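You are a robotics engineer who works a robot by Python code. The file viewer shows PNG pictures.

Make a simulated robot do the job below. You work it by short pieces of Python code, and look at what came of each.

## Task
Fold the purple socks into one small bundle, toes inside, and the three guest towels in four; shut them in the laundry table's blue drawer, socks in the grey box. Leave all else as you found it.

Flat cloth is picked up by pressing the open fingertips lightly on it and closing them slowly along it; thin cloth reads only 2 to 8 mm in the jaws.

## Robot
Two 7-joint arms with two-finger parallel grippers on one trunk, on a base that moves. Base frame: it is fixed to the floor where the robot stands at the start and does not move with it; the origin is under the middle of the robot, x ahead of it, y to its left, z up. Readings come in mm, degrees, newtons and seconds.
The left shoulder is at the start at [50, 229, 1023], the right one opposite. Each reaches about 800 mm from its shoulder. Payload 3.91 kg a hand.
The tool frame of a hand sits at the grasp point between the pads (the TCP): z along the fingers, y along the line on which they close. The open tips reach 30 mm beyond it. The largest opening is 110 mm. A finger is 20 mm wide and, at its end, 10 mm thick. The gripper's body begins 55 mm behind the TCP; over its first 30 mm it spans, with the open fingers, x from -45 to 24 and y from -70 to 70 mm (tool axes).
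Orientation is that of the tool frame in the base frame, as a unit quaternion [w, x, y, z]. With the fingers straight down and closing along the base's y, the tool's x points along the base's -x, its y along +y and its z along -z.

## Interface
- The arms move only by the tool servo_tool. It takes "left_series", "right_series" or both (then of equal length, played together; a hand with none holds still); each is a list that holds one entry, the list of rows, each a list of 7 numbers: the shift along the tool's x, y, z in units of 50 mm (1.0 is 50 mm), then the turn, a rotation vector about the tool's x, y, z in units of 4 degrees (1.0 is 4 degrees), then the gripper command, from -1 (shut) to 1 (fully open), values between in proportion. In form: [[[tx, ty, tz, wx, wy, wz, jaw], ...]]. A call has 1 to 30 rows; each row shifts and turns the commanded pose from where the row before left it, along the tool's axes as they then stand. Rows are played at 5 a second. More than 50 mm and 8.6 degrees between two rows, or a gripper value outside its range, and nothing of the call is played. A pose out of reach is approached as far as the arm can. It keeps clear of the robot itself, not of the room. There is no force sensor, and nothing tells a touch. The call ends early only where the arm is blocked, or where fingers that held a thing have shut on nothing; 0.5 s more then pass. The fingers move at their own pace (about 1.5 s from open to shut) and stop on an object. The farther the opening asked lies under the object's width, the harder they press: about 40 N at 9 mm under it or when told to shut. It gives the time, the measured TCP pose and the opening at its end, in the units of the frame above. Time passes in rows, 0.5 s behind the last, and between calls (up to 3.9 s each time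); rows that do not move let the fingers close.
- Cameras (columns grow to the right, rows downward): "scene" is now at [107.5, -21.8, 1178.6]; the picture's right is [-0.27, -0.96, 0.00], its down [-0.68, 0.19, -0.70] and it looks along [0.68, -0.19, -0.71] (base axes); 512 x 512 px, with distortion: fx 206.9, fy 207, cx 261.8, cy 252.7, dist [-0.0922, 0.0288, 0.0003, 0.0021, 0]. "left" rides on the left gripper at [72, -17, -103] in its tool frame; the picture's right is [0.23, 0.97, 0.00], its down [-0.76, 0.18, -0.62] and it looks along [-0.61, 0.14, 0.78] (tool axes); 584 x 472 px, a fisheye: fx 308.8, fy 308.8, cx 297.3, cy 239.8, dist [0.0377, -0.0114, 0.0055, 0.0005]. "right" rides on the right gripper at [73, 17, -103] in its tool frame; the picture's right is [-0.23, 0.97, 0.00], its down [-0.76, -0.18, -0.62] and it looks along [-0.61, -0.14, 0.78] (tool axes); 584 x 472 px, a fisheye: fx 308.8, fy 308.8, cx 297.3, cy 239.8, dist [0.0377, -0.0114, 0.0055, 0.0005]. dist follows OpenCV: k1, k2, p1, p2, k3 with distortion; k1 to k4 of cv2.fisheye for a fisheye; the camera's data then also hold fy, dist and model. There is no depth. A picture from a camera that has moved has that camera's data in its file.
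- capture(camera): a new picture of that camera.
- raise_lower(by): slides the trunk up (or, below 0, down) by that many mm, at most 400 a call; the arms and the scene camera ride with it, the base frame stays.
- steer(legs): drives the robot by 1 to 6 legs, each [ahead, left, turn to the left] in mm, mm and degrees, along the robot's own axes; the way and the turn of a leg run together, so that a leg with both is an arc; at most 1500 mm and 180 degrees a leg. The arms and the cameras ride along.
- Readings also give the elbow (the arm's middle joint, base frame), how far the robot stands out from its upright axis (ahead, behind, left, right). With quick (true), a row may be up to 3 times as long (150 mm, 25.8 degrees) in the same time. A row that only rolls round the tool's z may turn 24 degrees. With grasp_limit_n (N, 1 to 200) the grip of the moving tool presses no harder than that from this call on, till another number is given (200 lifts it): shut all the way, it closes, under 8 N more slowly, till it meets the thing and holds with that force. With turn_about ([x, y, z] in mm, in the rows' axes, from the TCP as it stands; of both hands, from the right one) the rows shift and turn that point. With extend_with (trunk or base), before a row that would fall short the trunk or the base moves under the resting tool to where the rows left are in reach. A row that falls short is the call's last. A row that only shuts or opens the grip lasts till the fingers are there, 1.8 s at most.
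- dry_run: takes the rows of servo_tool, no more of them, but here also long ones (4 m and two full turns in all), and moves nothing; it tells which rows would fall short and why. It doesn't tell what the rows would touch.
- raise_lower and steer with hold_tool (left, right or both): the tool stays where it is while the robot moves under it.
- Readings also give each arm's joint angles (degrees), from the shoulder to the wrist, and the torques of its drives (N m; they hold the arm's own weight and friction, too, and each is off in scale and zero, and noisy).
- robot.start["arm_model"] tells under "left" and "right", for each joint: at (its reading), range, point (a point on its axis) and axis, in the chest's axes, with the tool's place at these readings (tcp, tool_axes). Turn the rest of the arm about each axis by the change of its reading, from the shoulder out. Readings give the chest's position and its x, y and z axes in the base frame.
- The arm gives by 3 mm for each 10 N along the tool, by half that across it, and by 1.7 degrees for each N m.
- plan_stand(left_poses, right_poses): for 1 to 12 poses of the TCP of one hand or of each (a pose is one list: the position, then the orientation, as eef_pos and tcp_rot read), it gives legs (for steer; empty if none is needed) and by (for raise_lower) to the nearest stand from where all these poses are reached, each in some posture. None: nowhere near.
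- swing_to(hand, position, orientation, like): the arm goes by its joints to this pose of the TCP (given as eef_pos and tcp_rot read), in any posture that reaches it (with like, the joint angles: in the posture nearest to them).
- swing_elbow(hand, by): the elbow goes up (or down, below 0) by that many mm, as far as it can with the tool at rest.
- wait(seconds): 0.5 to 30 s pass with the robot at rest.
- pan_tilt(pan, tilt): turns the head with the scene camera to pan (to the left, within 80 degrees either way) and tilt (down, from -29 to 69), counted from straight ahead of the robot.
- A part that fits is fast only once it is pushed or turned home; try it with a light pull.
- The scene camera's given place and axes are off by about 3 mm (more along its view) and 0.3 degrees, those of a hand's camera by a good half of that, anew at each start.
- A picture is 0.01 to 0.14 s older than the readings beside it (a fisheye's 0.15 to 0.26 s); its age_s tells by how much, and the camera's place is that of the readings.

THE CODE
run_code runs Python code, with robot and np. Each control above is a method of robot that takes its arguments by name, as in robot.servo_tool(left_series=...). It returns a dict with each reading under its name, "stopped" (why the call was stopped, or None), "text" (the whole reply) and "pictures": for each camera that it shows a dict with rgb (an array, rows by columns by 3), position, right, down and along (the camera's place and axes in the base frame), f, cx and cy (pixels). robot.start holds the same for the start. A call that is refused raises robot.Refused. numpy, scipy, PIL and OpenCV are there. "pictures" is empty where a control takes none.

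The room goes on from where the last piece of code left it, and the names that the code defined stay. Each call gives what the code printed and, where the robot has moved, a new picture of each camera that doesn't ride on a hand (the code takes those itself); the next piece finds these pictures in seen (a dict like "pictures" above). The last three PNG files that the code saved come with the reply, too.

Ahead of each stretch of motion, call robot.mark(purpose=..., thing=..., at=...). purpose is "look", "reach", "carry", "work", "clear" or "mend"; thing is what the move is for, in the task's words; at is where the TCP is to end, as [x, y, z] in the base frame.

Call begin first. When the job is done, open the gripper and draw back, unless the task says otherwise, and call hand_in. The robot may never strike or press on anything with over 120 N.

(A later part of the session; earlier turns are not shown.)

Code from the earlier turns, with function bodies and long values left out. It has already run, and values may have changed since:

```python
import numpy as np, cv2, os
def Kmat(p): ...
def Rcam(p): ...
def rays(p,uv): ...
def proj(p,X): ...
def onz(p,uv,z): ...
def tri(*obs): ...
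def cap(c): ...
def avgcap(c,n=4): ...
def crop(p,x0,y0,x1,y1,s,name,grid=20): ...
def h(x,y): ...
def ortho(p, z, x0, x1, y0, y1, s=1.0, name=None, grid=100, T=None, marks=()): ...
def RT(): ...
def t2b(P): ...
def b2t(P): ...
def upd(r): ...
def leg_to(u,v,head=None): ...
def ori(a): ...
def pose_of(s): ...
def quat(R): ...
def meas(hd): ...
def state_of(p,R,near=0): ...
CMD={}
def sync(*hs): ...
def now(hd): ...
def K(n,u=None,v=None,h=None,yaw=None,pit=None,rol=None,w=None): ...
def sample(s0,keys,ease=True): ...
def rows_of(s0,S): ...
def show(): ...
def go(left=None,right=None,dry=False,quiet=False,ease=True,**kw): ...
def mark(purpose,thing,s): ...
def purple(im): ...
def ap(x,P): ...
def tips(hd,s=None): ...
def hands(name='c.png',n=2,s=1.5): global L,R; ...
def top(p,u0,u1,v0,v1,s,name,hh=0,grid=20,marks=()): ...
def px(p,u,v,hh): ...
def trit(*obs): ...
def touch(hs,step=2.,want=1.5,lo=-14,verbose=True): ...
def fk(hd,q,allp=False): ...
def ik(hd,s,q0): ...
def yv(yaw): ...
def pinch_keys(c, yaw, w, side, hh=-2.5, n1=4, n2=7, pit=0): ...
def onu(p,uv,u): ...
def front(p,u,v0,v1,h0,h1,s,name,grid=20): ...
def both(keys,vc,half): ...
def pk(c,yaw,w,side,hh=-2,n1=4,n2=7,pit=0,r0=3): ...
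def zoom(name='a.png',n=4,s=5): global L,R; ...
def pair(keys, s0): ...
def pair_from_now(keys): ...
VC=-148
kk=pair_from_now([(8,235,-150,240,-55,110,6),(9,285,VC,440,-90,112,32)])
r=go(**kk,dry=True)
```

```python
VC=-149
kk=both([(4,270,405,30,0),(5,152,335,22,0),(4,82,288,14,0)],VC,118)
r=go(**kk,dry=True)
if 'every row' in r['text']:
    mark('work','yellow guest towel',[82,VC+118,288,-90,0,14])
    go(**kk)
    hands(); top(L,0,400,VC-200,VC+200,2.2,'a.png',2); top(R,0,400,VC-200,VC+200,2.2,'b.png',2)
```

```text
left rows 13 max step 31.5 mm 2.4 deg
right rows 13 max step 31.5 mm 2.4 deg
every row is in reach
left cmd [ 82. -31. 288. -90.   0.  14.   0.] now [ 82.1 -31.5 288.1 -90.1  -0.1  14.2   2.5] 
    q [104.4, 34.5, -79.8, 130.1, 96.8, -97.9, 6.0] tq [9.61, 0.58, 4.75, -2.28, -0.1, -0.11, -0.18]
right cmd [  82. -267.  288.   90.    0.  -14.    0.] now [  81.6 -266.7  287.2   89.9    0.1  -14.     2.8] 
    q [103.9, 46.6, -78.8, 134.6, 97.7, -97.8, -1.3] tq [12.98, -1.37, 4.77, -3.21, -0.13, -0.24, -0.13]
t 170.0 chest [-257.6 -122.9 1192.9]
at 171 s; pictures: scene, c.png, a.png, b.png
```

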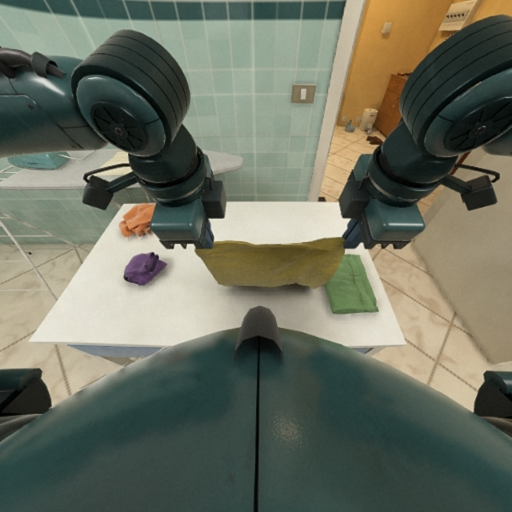

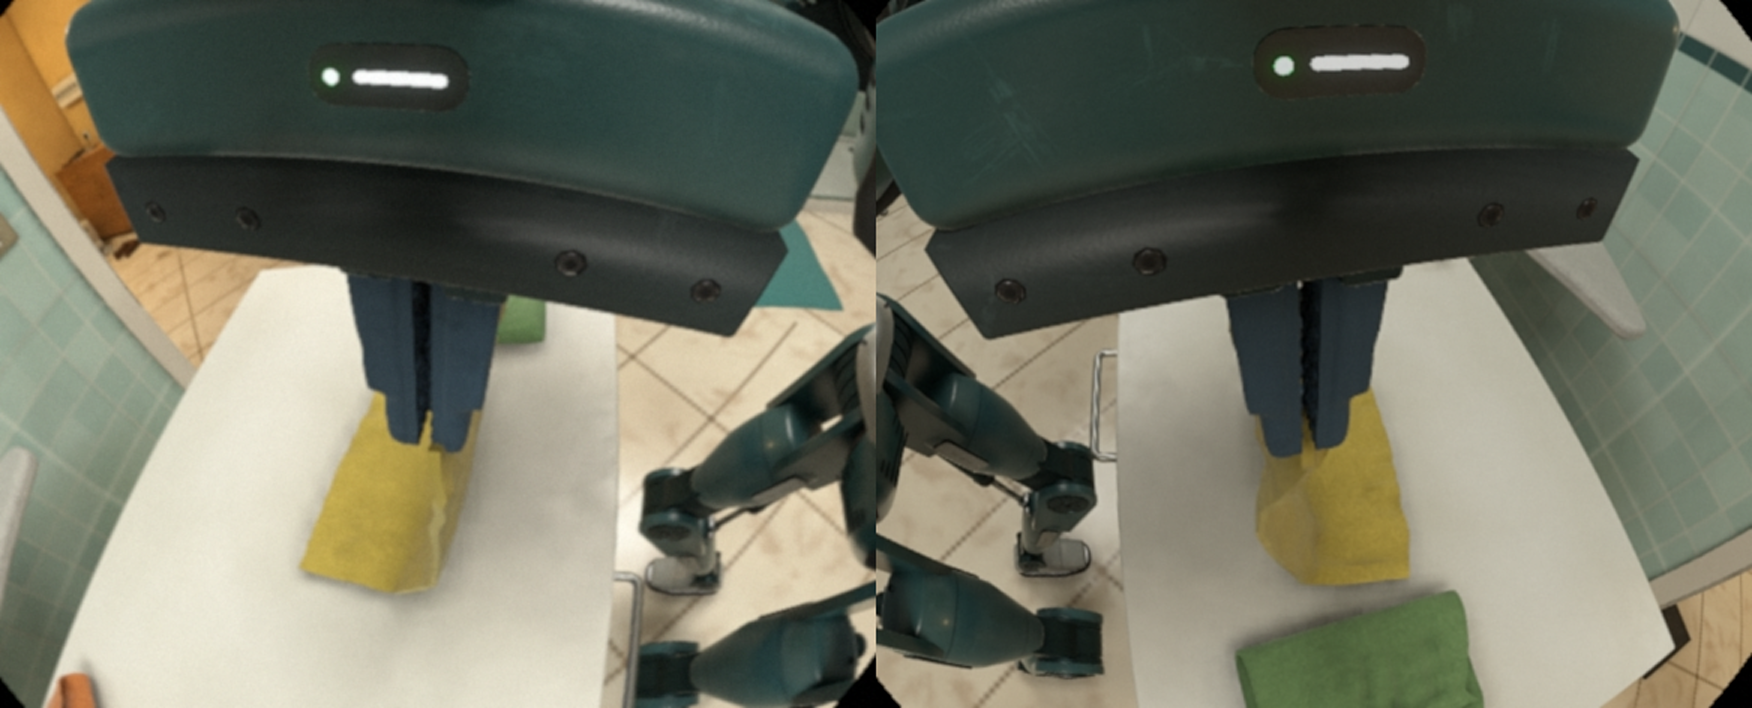

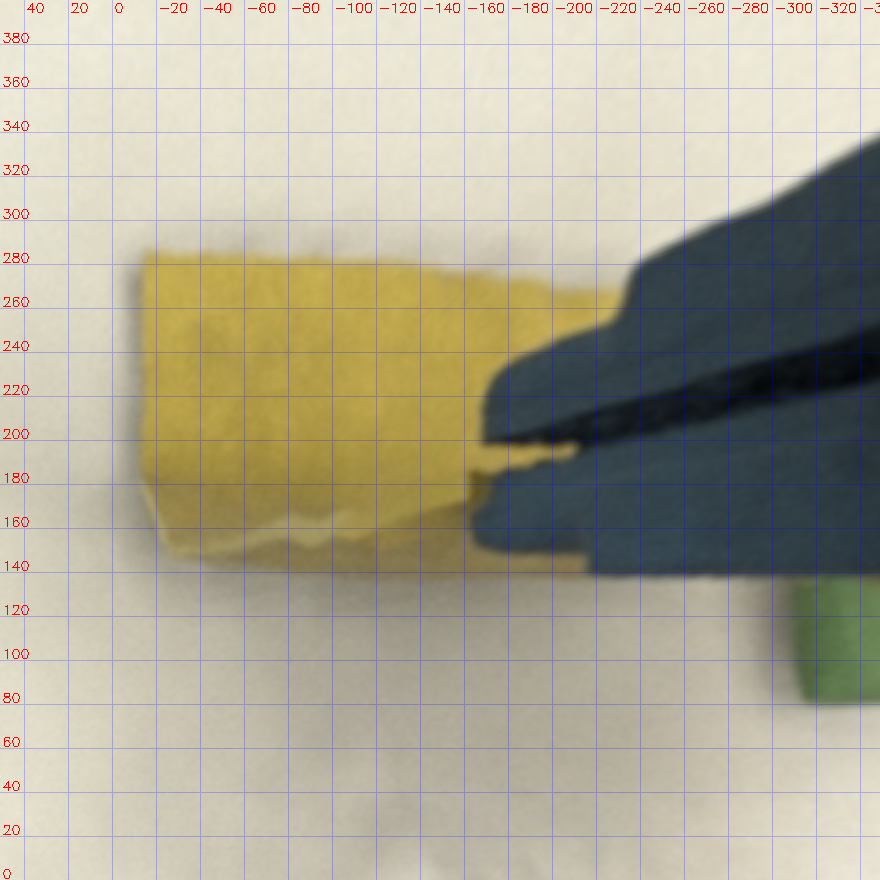

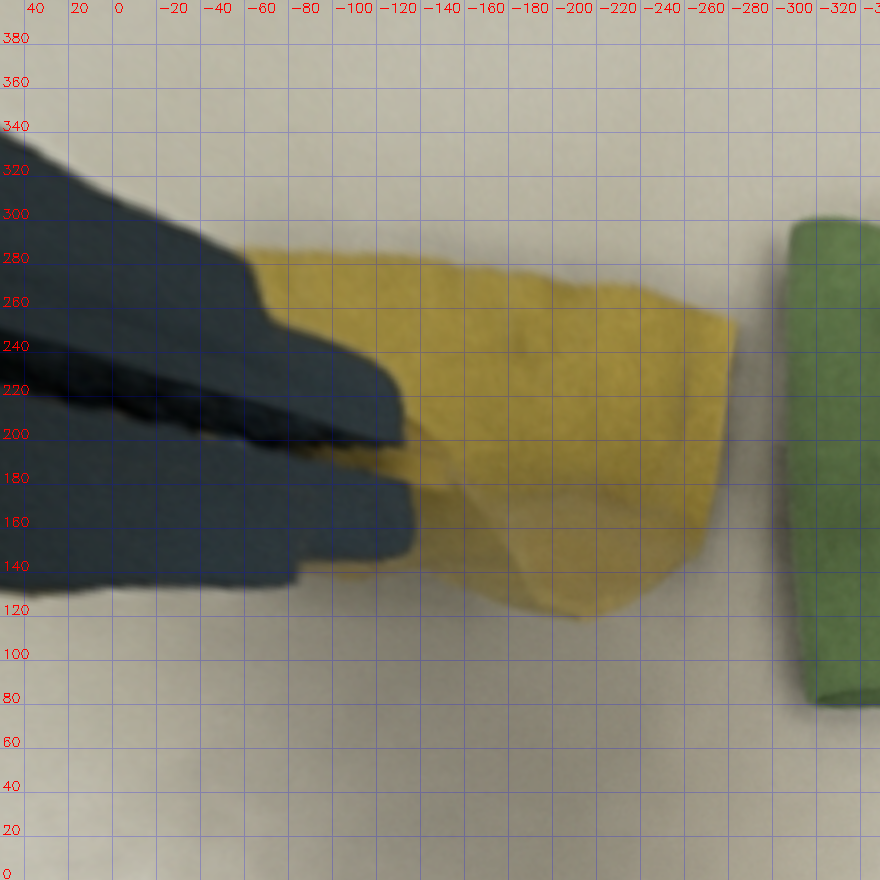

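```python
kl=[K(3,50,-30,285,-90,0,10),K(4,18,-29,212,-90,0,2),K(5,135,-29,130,-90,0,-10),K(5,222,-29,42,-90,0,-24)]
kr=[K(3,72,-265,272,90,0,-10),K(4,36,-264,200,90,0,-2),K(5,130,-264,125,90,0,10),K(5,210,-264,40,90,0,24)]
r=go(left=kl,right=kr,dry=True)
if 'every row' in r['text']:
    mark('work','yellow guest towel',[240,-29,10,-90,0,-24])
    go(left=kl,right=kr)
    hands(); top(L,20,320,-130,70,3.5,'a.png',3,marks=[b2t(x) for t in tips('left') for x in t]); top(R,20,320,-360,-160,3.5,'b.png',3,marks=[b2t(x) for t in tips('right') for x in t])
```

```text
left rows 17 max step 35.8 mm 3.3 deg
right rows 17 max step 29.9 mm 3.3 deg
every row is in reach
left cmd [222. -29.  42. -90.   0. -24.   0.] now [222.8 -28.8  42.4 -89.8  -0.2 -23.9   2.5] 
    q [75.7, 13.6, -93.2, 56.4, 98.2, -94.5, -47.0] tq [15.5, 0.68, 4.71, 0.97, 0.26, -0.28, 0.0]
right cmd [ 210. -264.   40.   90.    0.   24.    0.] now [ 209.4 -263.5   39.2   90.2    0.2   23.8    2.8] 
    q [75.9, 22.6, -94.6, 65.5, 98.6, -92.9, -47.4] tq [22.41, 0.59, 5.34, 0.89, 0.17, -0.49, -0.06]
t 174.8 chest [-257.4 -122.9 1191. ]
at 175 s; pictures: scene, c.png, a.png, b.png
```

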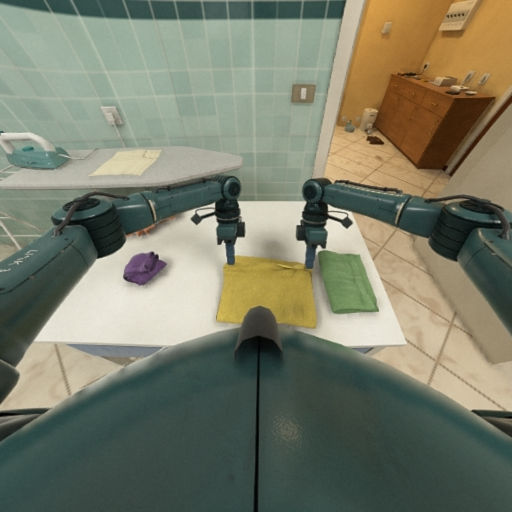

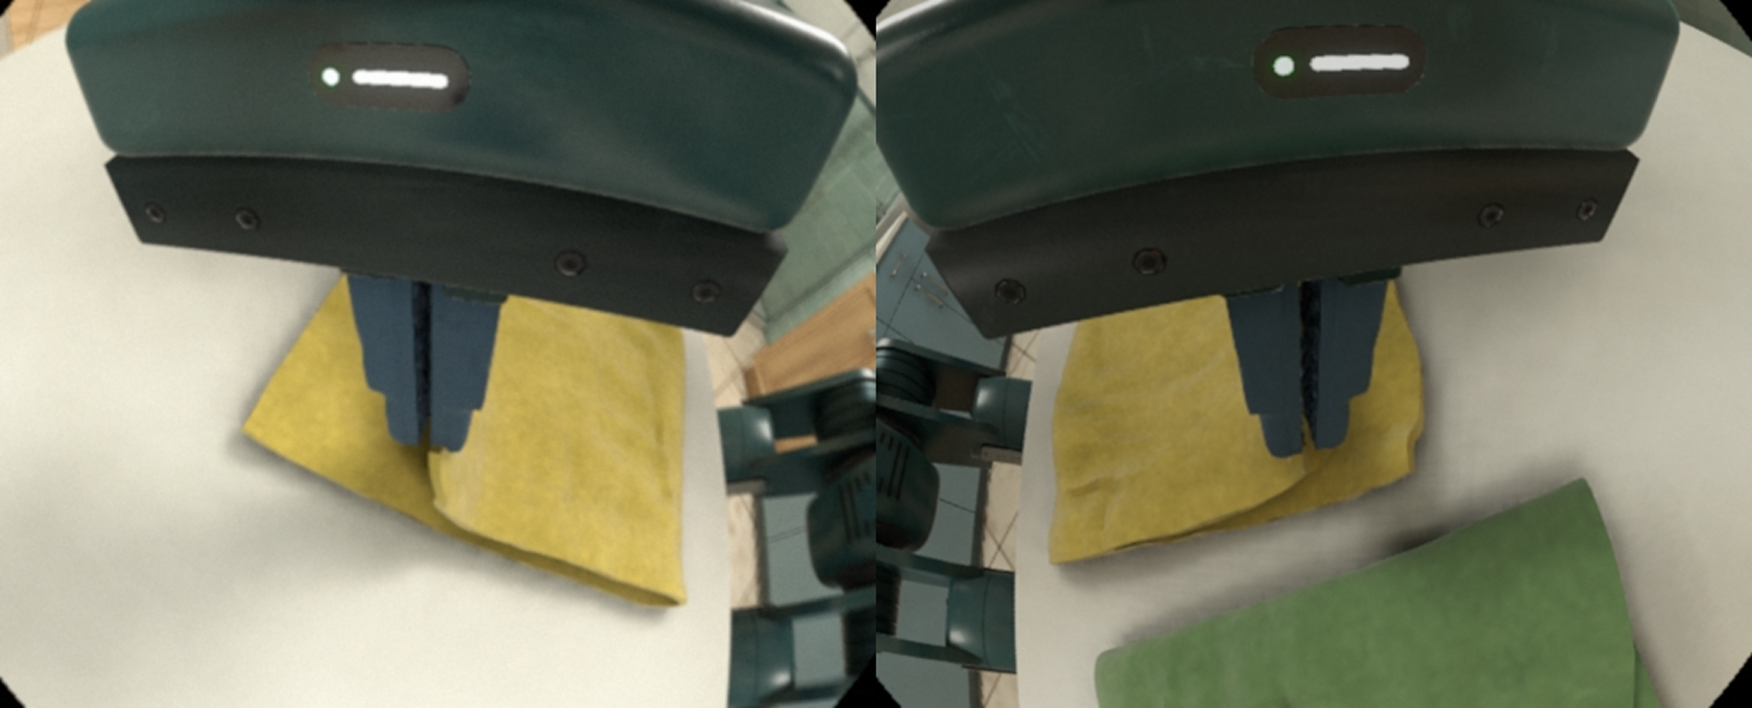

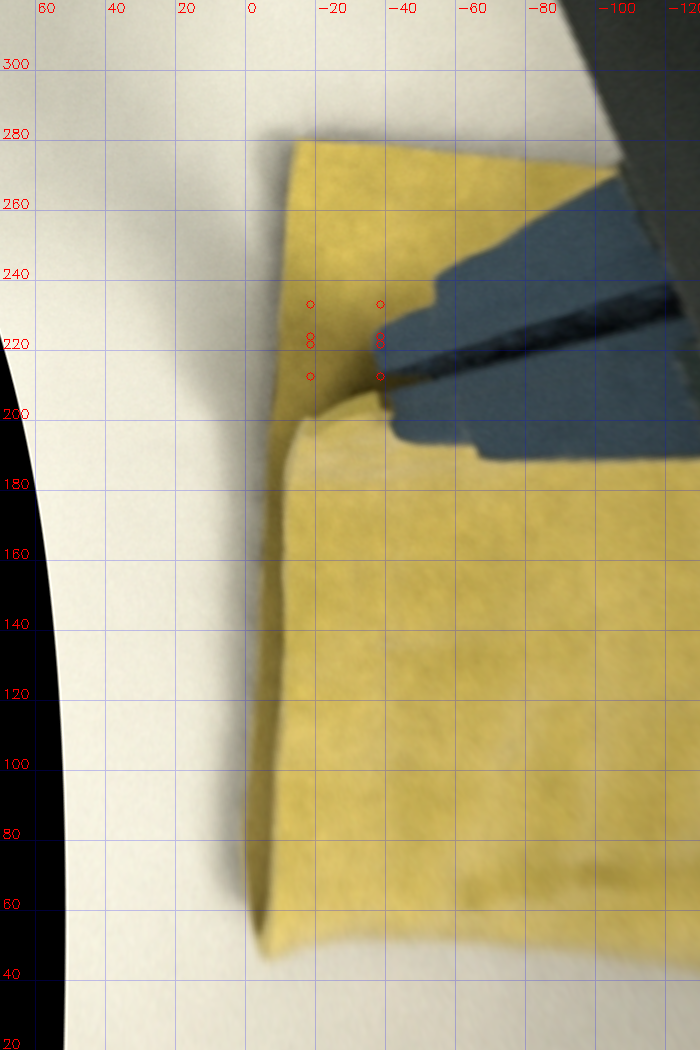

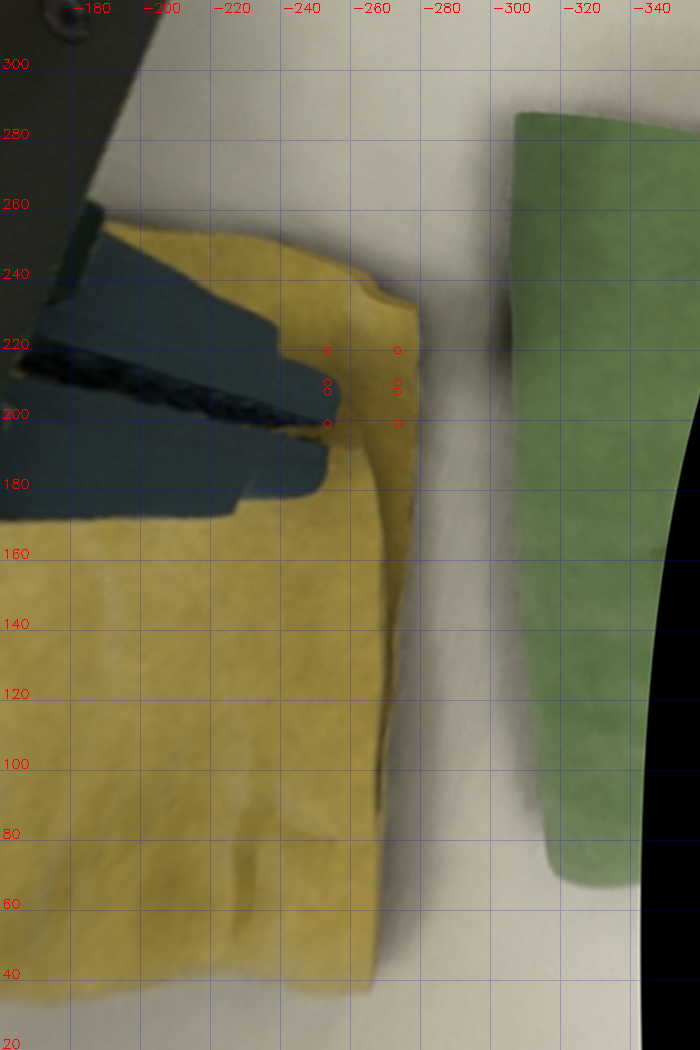

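```python
kl=[K(4,275,-35,13,-96,0,-22),K(4,287,-36,15,-96,0,-12,w=28)]
kr=[K(4,224,-267,13,84,0,22),K(4,236,-268,15,84,0,12,w=28)]
r=go(left=kl,right=kr,dry=True)
if 'every row' in r['text']:
    go(left=kl,right=kr)
    hands(); S=avgcap('scene',2); top(S,0,320,-340,60,2.5,'a.png',4)
```

```text
left rows 8 max step 18.9 mm 3.1 deg
right rows 8 max step 9.7 mm 3.1 deg
every row is in reach
left cmd [287. -36.  15. -96.   0. -12.  28.] now [287.5 -36.3  15.  -96.2  -0.1 -11.8  28.5] 
    q [75.6, 6.2, -96.5, 42.7, 92.2, -84.3, -59.4] tq [16.55, 0.5, 3.88, 0.53, 0.12, -0.08, -0.03]
right cmd [ 236. -268.   15.   84.    0.   12.   28.] now [ 236.  -267.7   14.6   84.1    0.1   12.    28.2] 
    q [75.2, 25.7, -96.5, 70.5, 91.1, -80.9, -39.5] tq [21.31, 0.82, 5.65, 0.96, 0.1, -0.37, -0.04]
t 177.0 chest [-257.2 -123.1 1193.2]
at 177 s; pictures: scene, c.png, a.png
```

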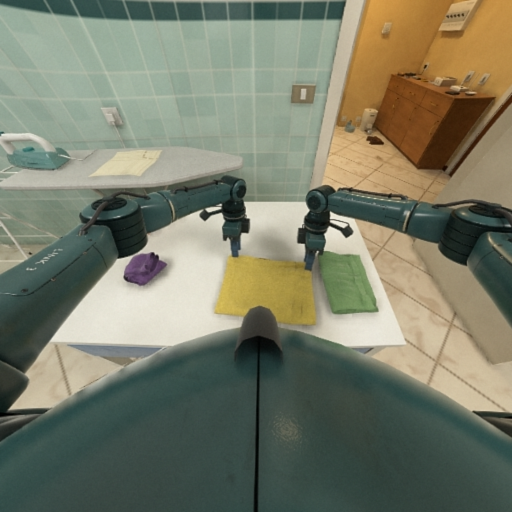

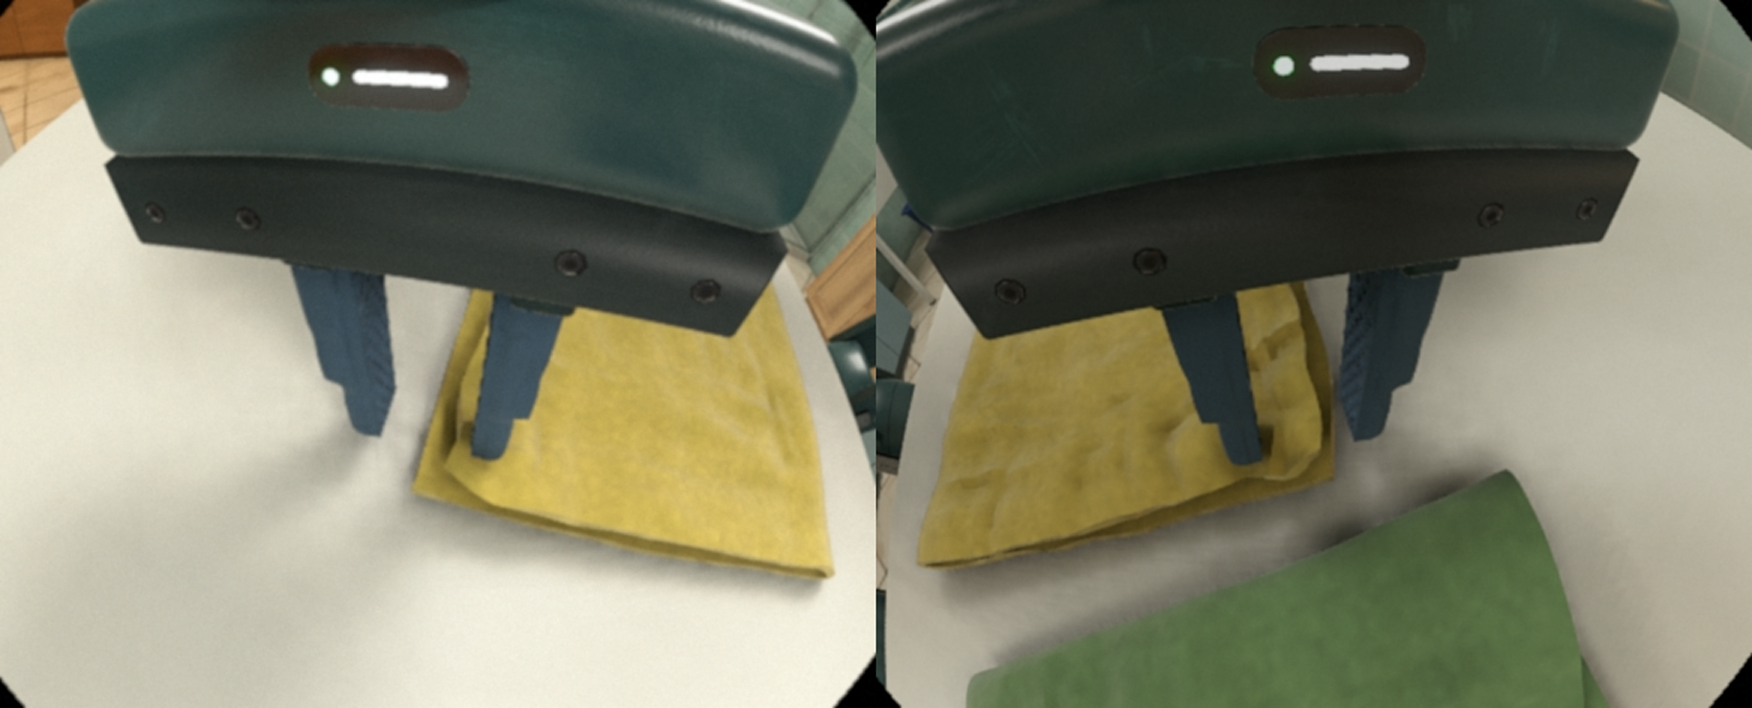

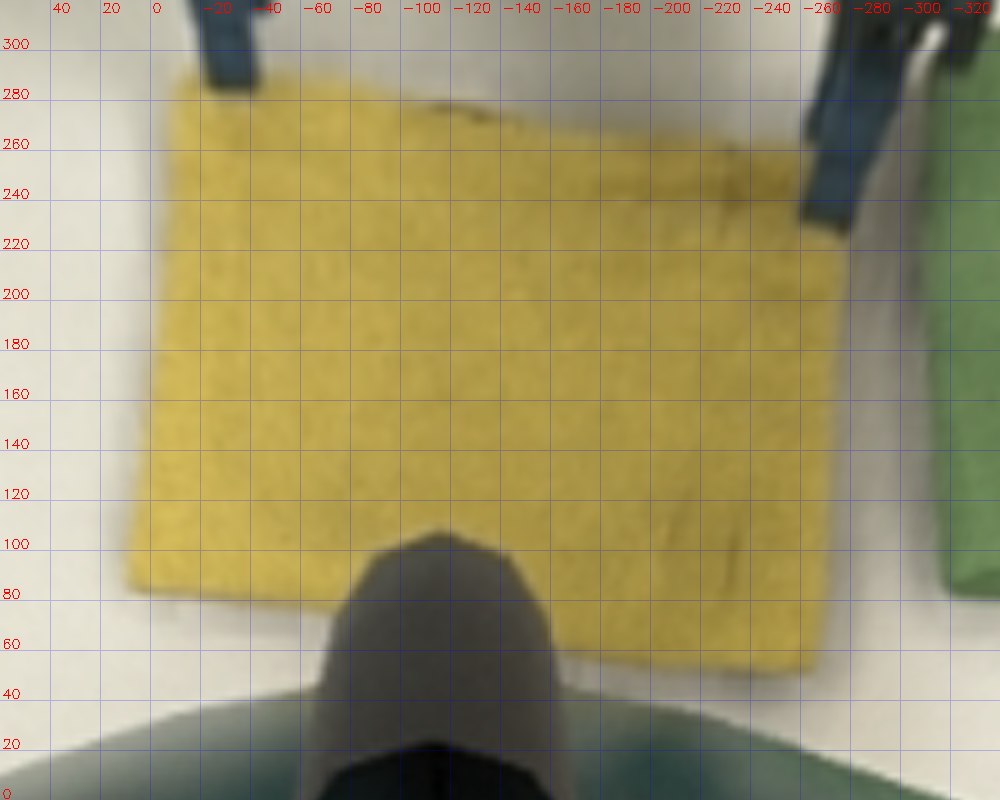

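```python
kl=[K(2,290,-36,40,-90,0,-10),K(9,264,-24,55,-30,0,-4,w=48),K(5,257,-22,32,-5,0,-6)]
kr=[K(2,238,-268,40,78,0,10),K(9,128,-85,80,22,0,-2,w=48),K(5,95,-10,32,-5,0,-6)]
r=go(left=kl,right=kr,dry=True)
if 'every row' in r['text']:
    mark('reach','yellow guest towel',[95,-10,0,-5])
    go(left=kl,right=kr)
    hands(); top(L,180,330,-110,70,4,'a.png',5,marks=[b2t(x) for t in tips('left') for x in t]); top(R,30,180,-110,70,4,'b.png',5,marks=[b2t(x) for t in tips('right') for x in t])
```

```text
left rows 16 max step 13.3 mm 7.7 deg
right rows 16 max step 32.8 mm 7.2 deg
every row is in reach
left cmd [257. -22.  32.  -5.   0.  -6.  48.] now [256.7 -21.9  32.3  -5.1   0.2  -5.7  48.4] 
    q [76.6, 26.0, -95.6, 78.3, 84.1, -72.0, 48.0] tq [14.81, 0.57, 5.34, 0.72, -0.01, 0.14, -0.12]
right cmd [ 95. -10.  32.  -5.   0.  -6.  48.] now [94.5 -9.5 32.1 -4.8  0.4 -6.  47.4] 
    q [73.5, -9.3, -99.4, 79.2, 75.4, -86.7, 95.9] tq [16.68, -2.11, 6.0, 0.95, 0.0, -0.22, -0.15]
t 180.7 chest [-257.2 -122.9 1193.6]
at 181 s; pictures: scene, c.png, a.png, b.png
```

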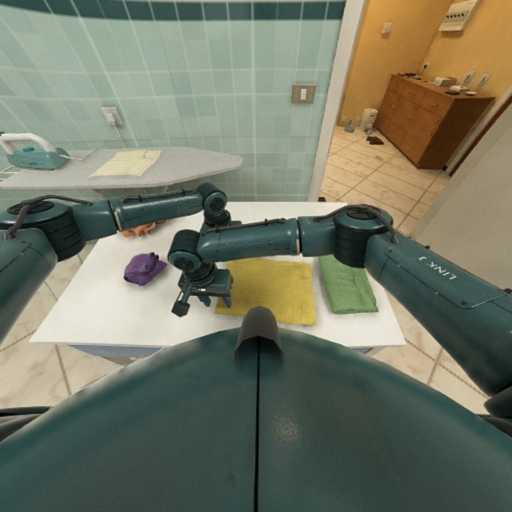

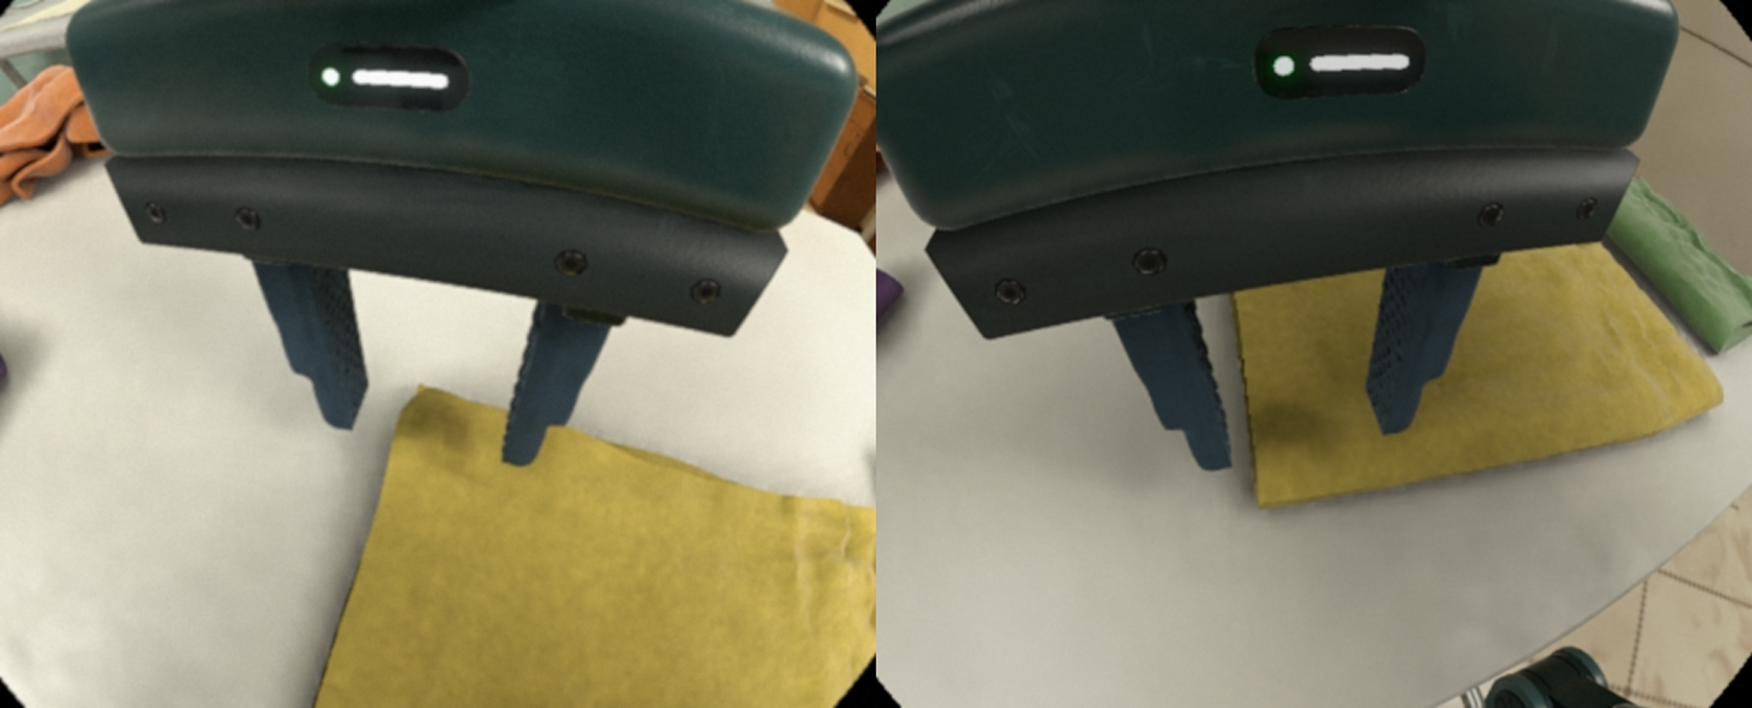

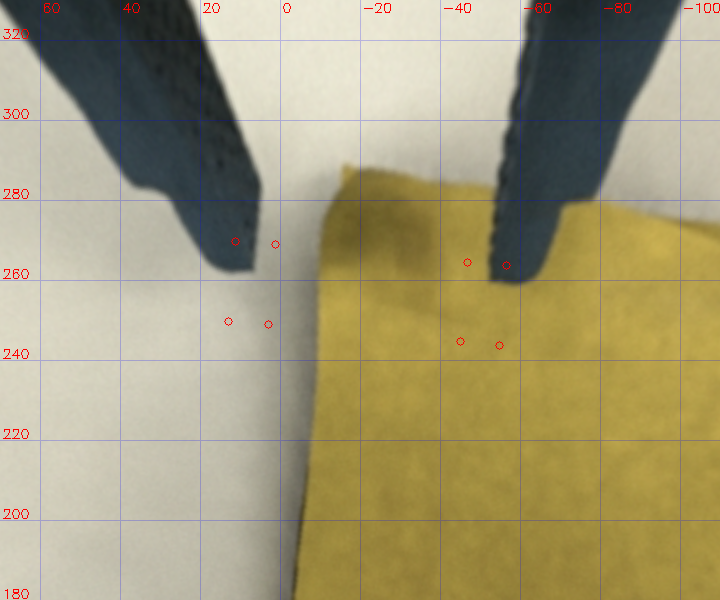

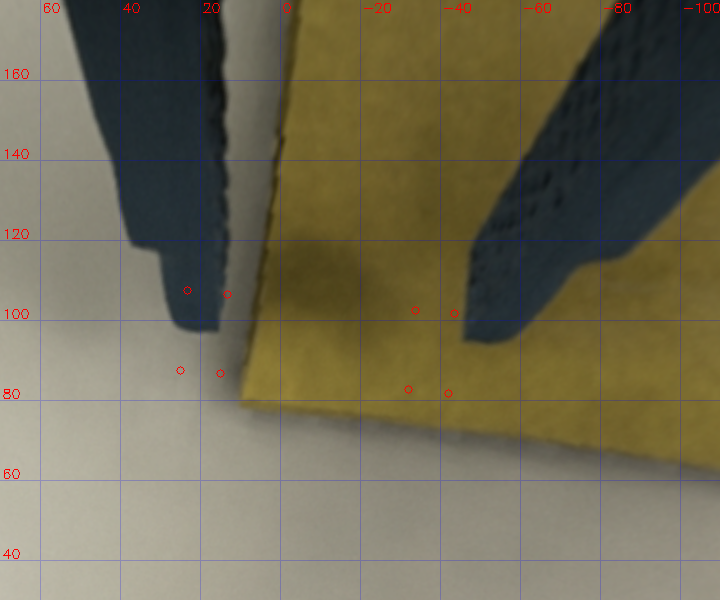

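```python
def pk2(c,yaw,w,side,t0,n1=4,n2=8):
    e=np.array(c)+side*yv(yaw)*(w/2-2)
    return [K(n1,c[0],c[1],t0+0.3,yaw,0,side*6,w),K(n2,e[0],e[1],t0-1.5,rol=side*11,w=0),K(2)]
mark('work','yellow guest towel',[95,-27,0,-5])
go(left=pk2((259,-22),-5,48,-1,2.0),right=pk2((97,-5),-6,48,-1,1.0),ease=False)
zoom()
```

```text
left cmd [257.1 -43.9   0.5  -5.    0.  -11.    0. ] now [257.3 -42.6   3.7  -5.    0.1 -10.9   7.8] 
    q [72.9, 24.0, -95.2, 74.0, 85.9, -66.3, 44.6] tq [12.44, 0.62, 4.03, 0.72, -0.08, 0.58, -0.06]
right cmd [ 94.7 -26.9  -0.5  -6.    0.  -11.    0. ] now [ 95.5 -25.7   1.8  -6.    0.2 -10.7   8.4] 
    q [71.5, -10.7, -103.0, 74.7, 75.3, -87.2, 95.2] tq [13.01, -2.85, 3.27, 1.6, 0.34, -0.46, -0.08]
t 183.6 chest [-258.2 -122.9 1192.5]
at 184 s; pictures: scene, a.png
```

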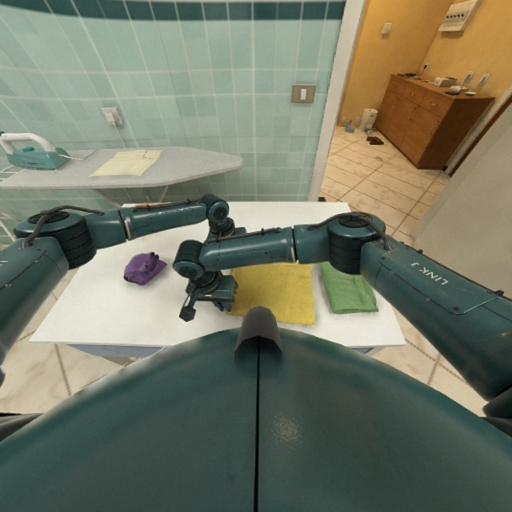

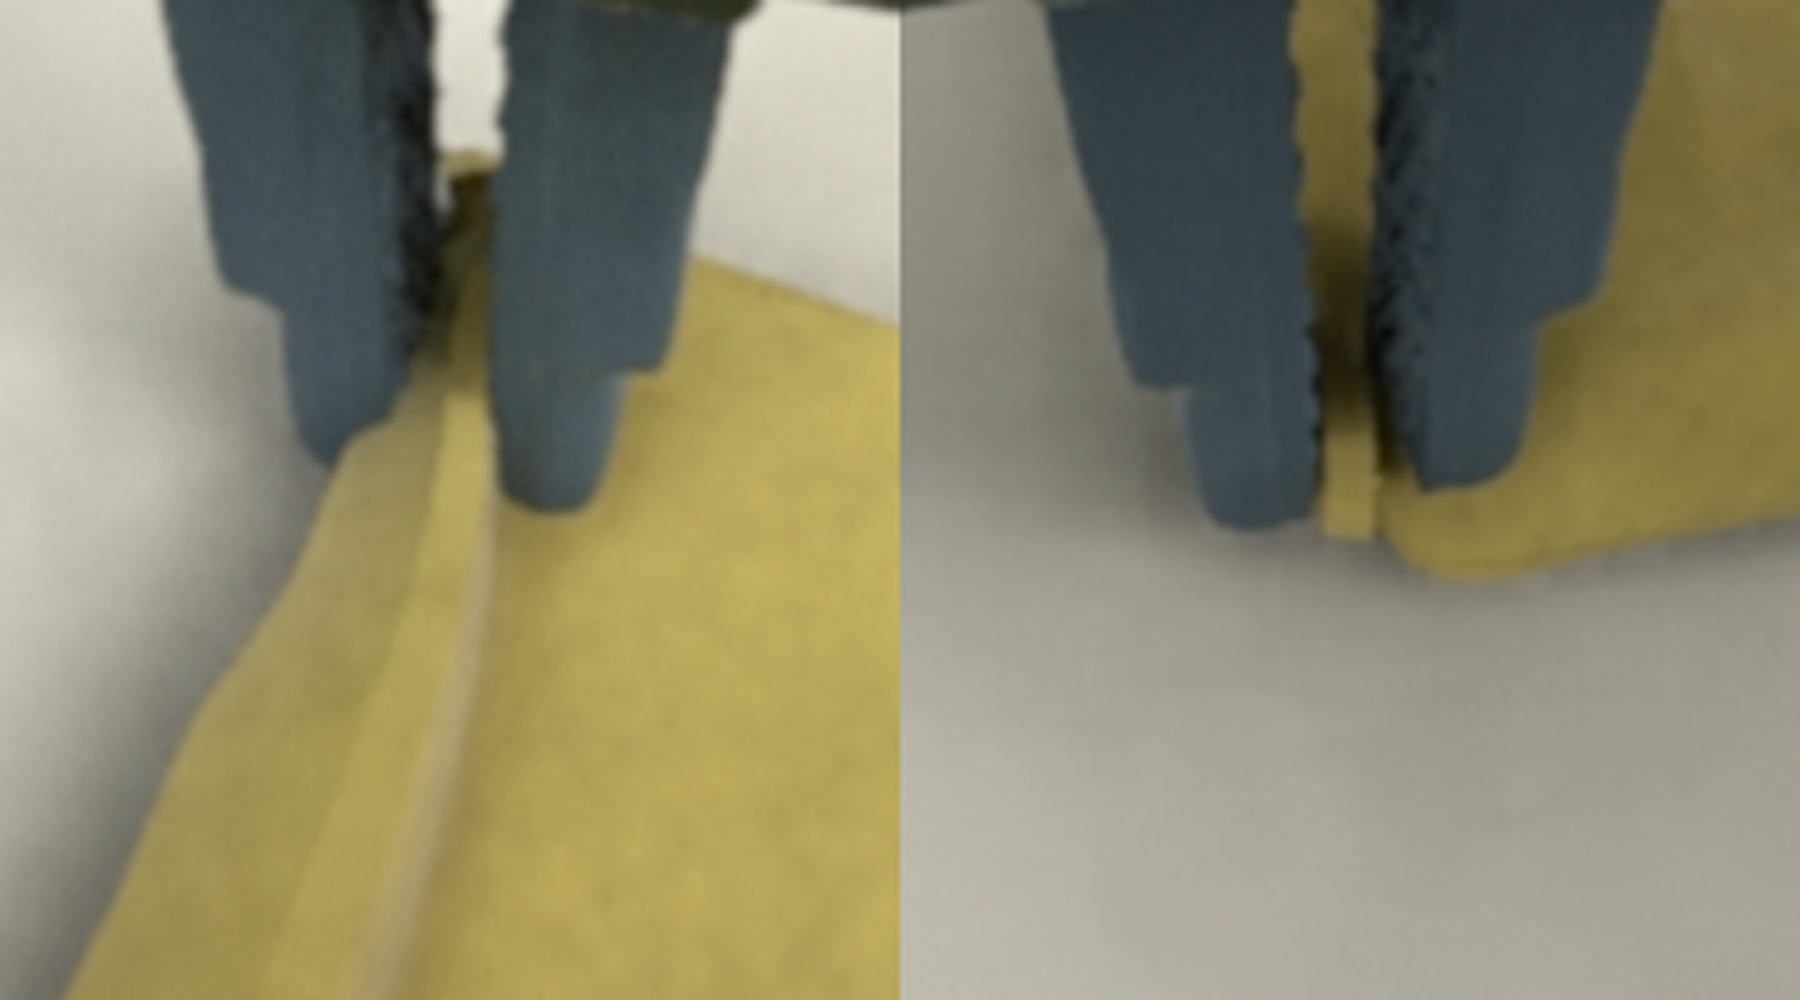

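```python
mark('work','yellow guest towel',[66,-242,20,-6,13,11])
go(left=[K(5,249,-92,74,-6,3,-3)],right=[K(5,88,-78,76,-6,3,-3)])
hands()
```

```text
left cmd [249. -92.  74.  -6.   3.  -3.   0.] now [248.7 -91.7  74.7  -6.1   2.7  -3.    7.4] 
    q [82.3, 16.8, -96.8, 79.8, 83.5, -75.9, 57.9] tq [15.35, 0.02, 5.94, 0.2, -0.09, 0.19, -0.1]
right cmd [ 88. -78.  76.  -6.   3.  -3.   0.] now [ 88.2 -77.5  75.8  -6.2   3.1  -3.    7.8] 
    q [79.1, 5.7, -97.4, 101.7, 75.4, -87.6, 103.7] tq [17.03, -1.31, 6.37, 1.11, 0.07, -0.26, -0.14]
t 185.1 chest [-257.4 -122.9 1192. ]
at 185 s; pictures: scene, c.png
```

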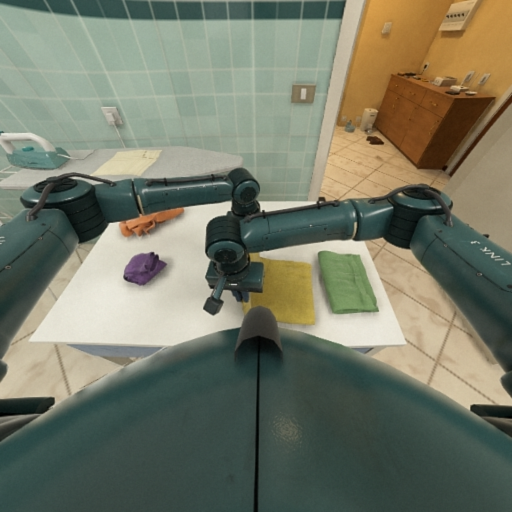

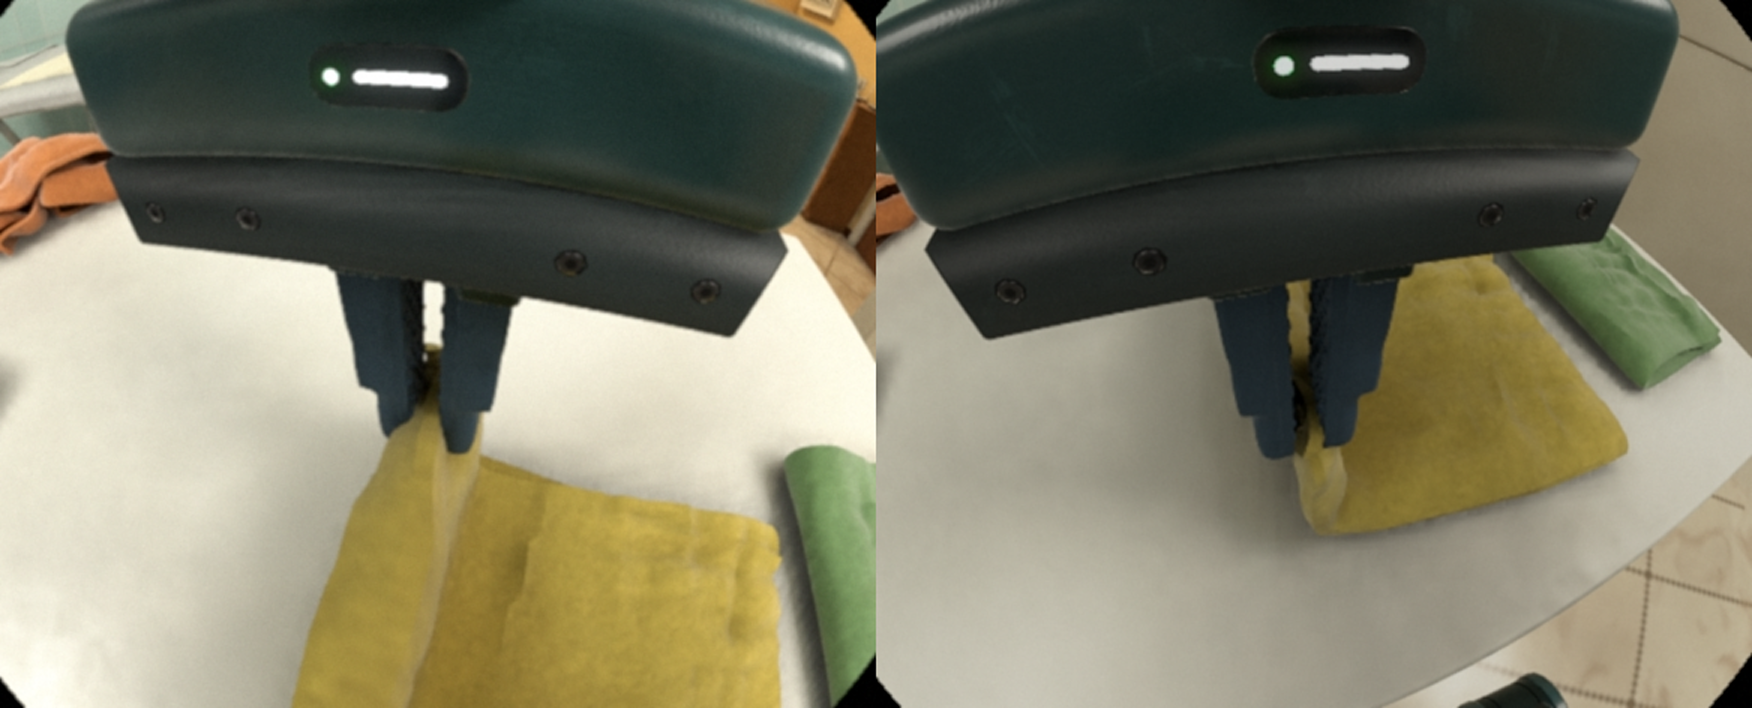

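```python
kl=[K(4,239,-175,94,-6,8,6),K(4,228,-238,44,-6,11,16)]
kr=[K(4,78,-163,96,-6,8,6),K(4,67,-228,44,-6,11,16)]
r=go(left=kl,right=kr,dry=True)
if 'every row' in r['text']:
    go(left=kl,right=kr)
    hands(); top(L,130,310,-340,-100,3.5,'a.png',6,marks=[b2t(x) for t in tips('left') for x in t]); top(R,0,180,-340,-100,3.5,'b.png',6,marks=[b2t(x) for t in tips('right') for x in t])
```

```text
left rows 8 max step 26.4 mm 3.1 deg
right rows 8 max step 27.0 mm 3.1 deg
every row is in reach
left cmd [ 228. -238.   44.   -6.   11.   16.    0.] now [ 227.6 -238.3   43.5   -6.1   11.    16.1    7.1] 
    q [78.6, -22.3, -106.0, 46.7, 73.5, -84.9, 69.0] tq [14.89, -0.78, 3.56, -0.23, -0.53, -0.04, -0.01]
right cmd [  67. -228.   44.   -6.   11.   16.    0.] now [  66.5 -227.5   43.7   -5.8   11.1   15.9    4.3] 
    q [71.4, 49.6, -104.2, 133.9, 47.9, -64.1, 97.2] tq [12.88, 0.72, 4.52, 3.38, -0.02, 0.09, -0.1]
t 187.2 chest [-257.3 -123.  1192.4]
at 187 s; pictures: scene, c.png, a.png, b.png
```

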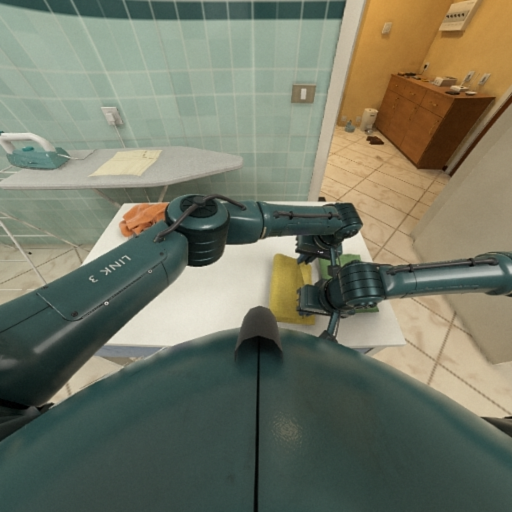

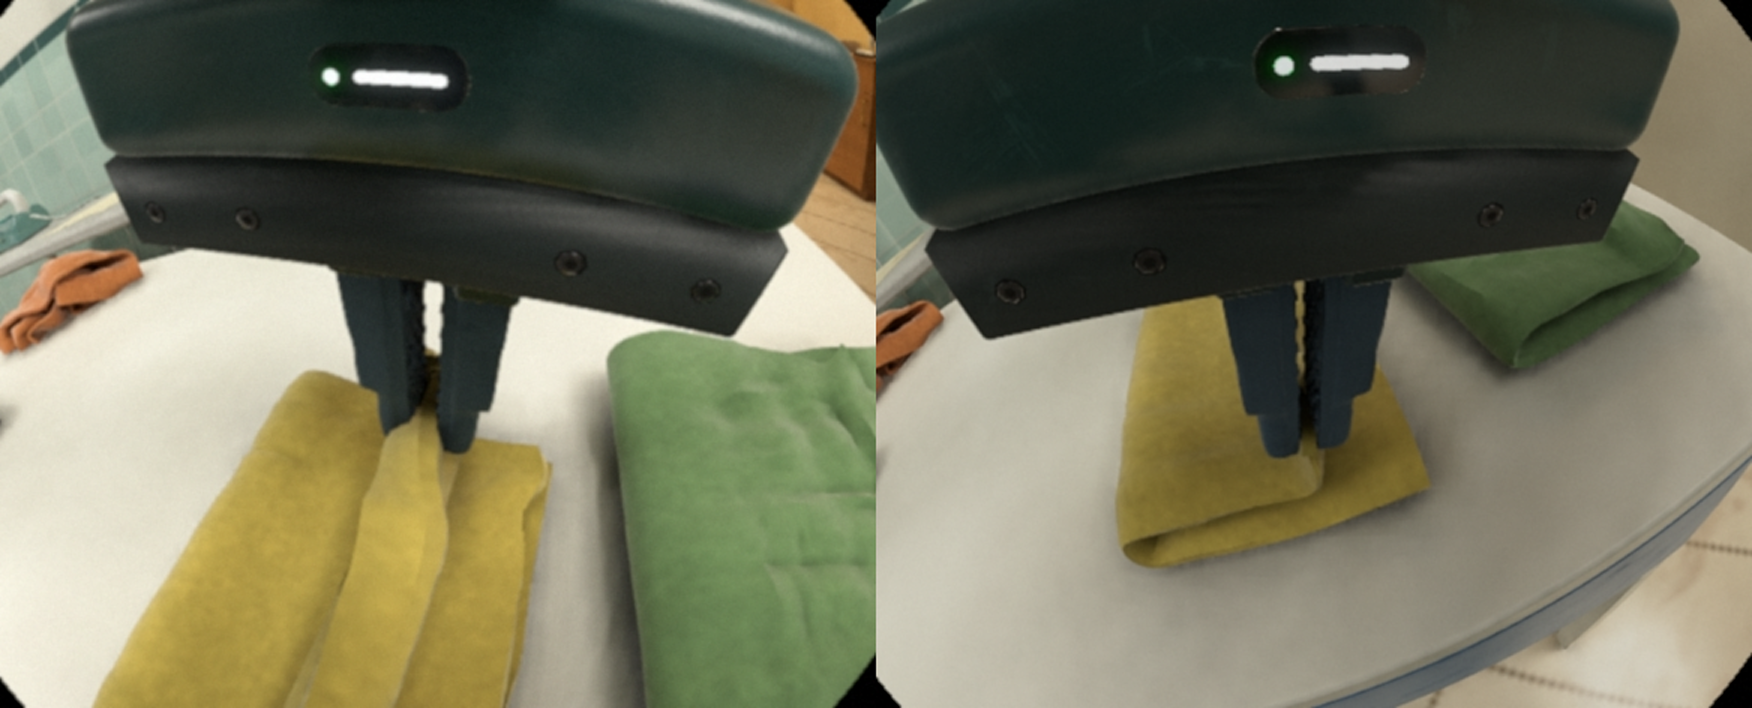

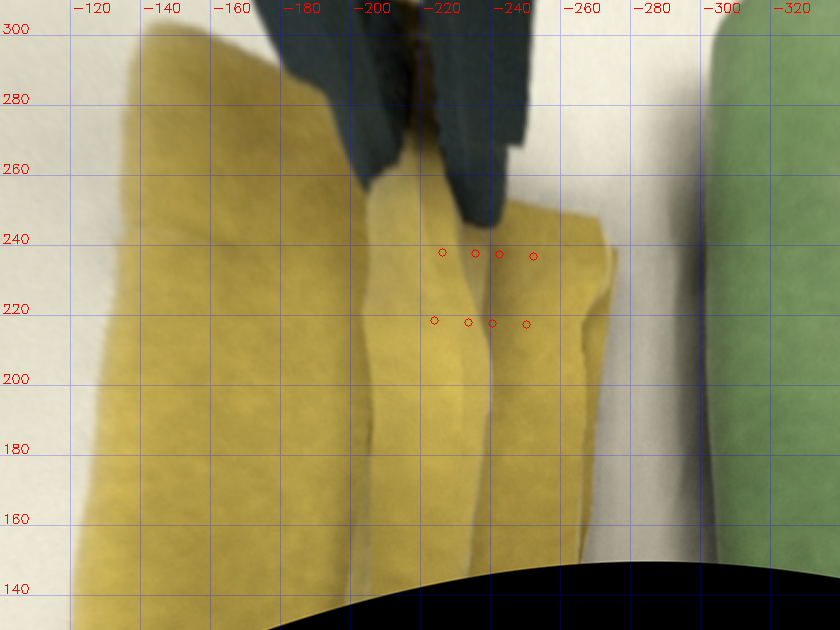

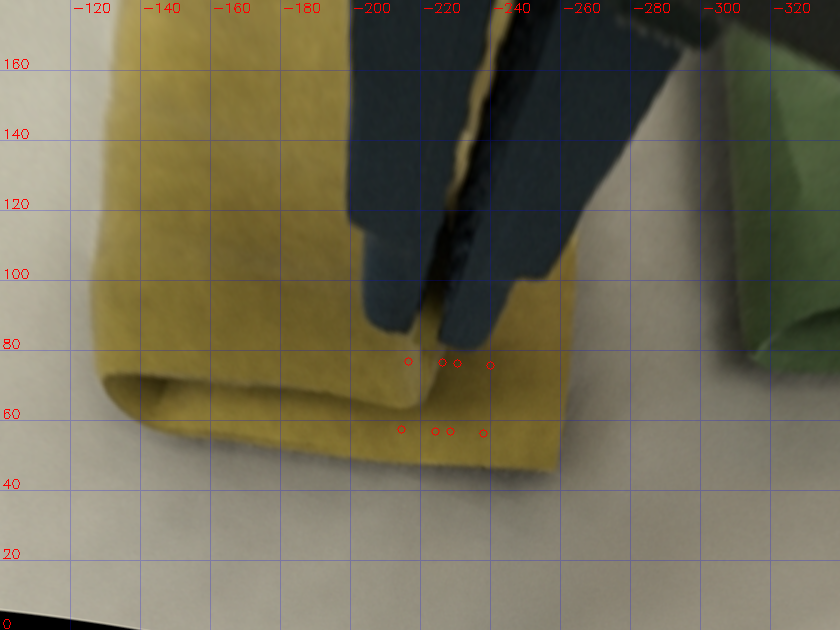

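```python
kl=[K(3,225,-251,19,-6,11,13),K(4,224,-263,23,-6,11,5,w=26)]
kr=[K(3,66,-243,17,-6,11,13),K(4,65,-255,21,-6,11,5,w=26)]
r=go(left=kl,right=kr,dry=True)
if 'every row' in r['text']:
    go(left=kl,right=kr)
    hands()
```

```text
left rows 7 max step 11.9 mm 2.4 deg
right rows 7 max step 13.0 mm 2.4 deg
every row is in reach
left cmd [ 224. -263.   23.   -6.   11.    5.   26.] now [ 224.1 -262.9   23.3   -6.    11.4    5.2   26. ] 
    q [75.7, -18.3, -103.2, 51.3, 71.8, -75.5, 69.7] tq [13.92, -1.24, 4.51, 0.74, -0.28, 0.17, -0.03]
right cmd [  65. -255.   21.   -6.   11.    5.   26.] now [  65.2 -254.9   20.8   -6.    11.     4.7   26.4] 
    q [71.4, 45.4, -107.0, 130.9, 47.6, -73.7, 99.7] tq [13.29, 0.64, 4.52, 2.7, -0.18, -0.12, -0.08]
t 189.0 chest [-257.3 -122.8 1193.5]
at 189 s; pictures: scene, c.png
```

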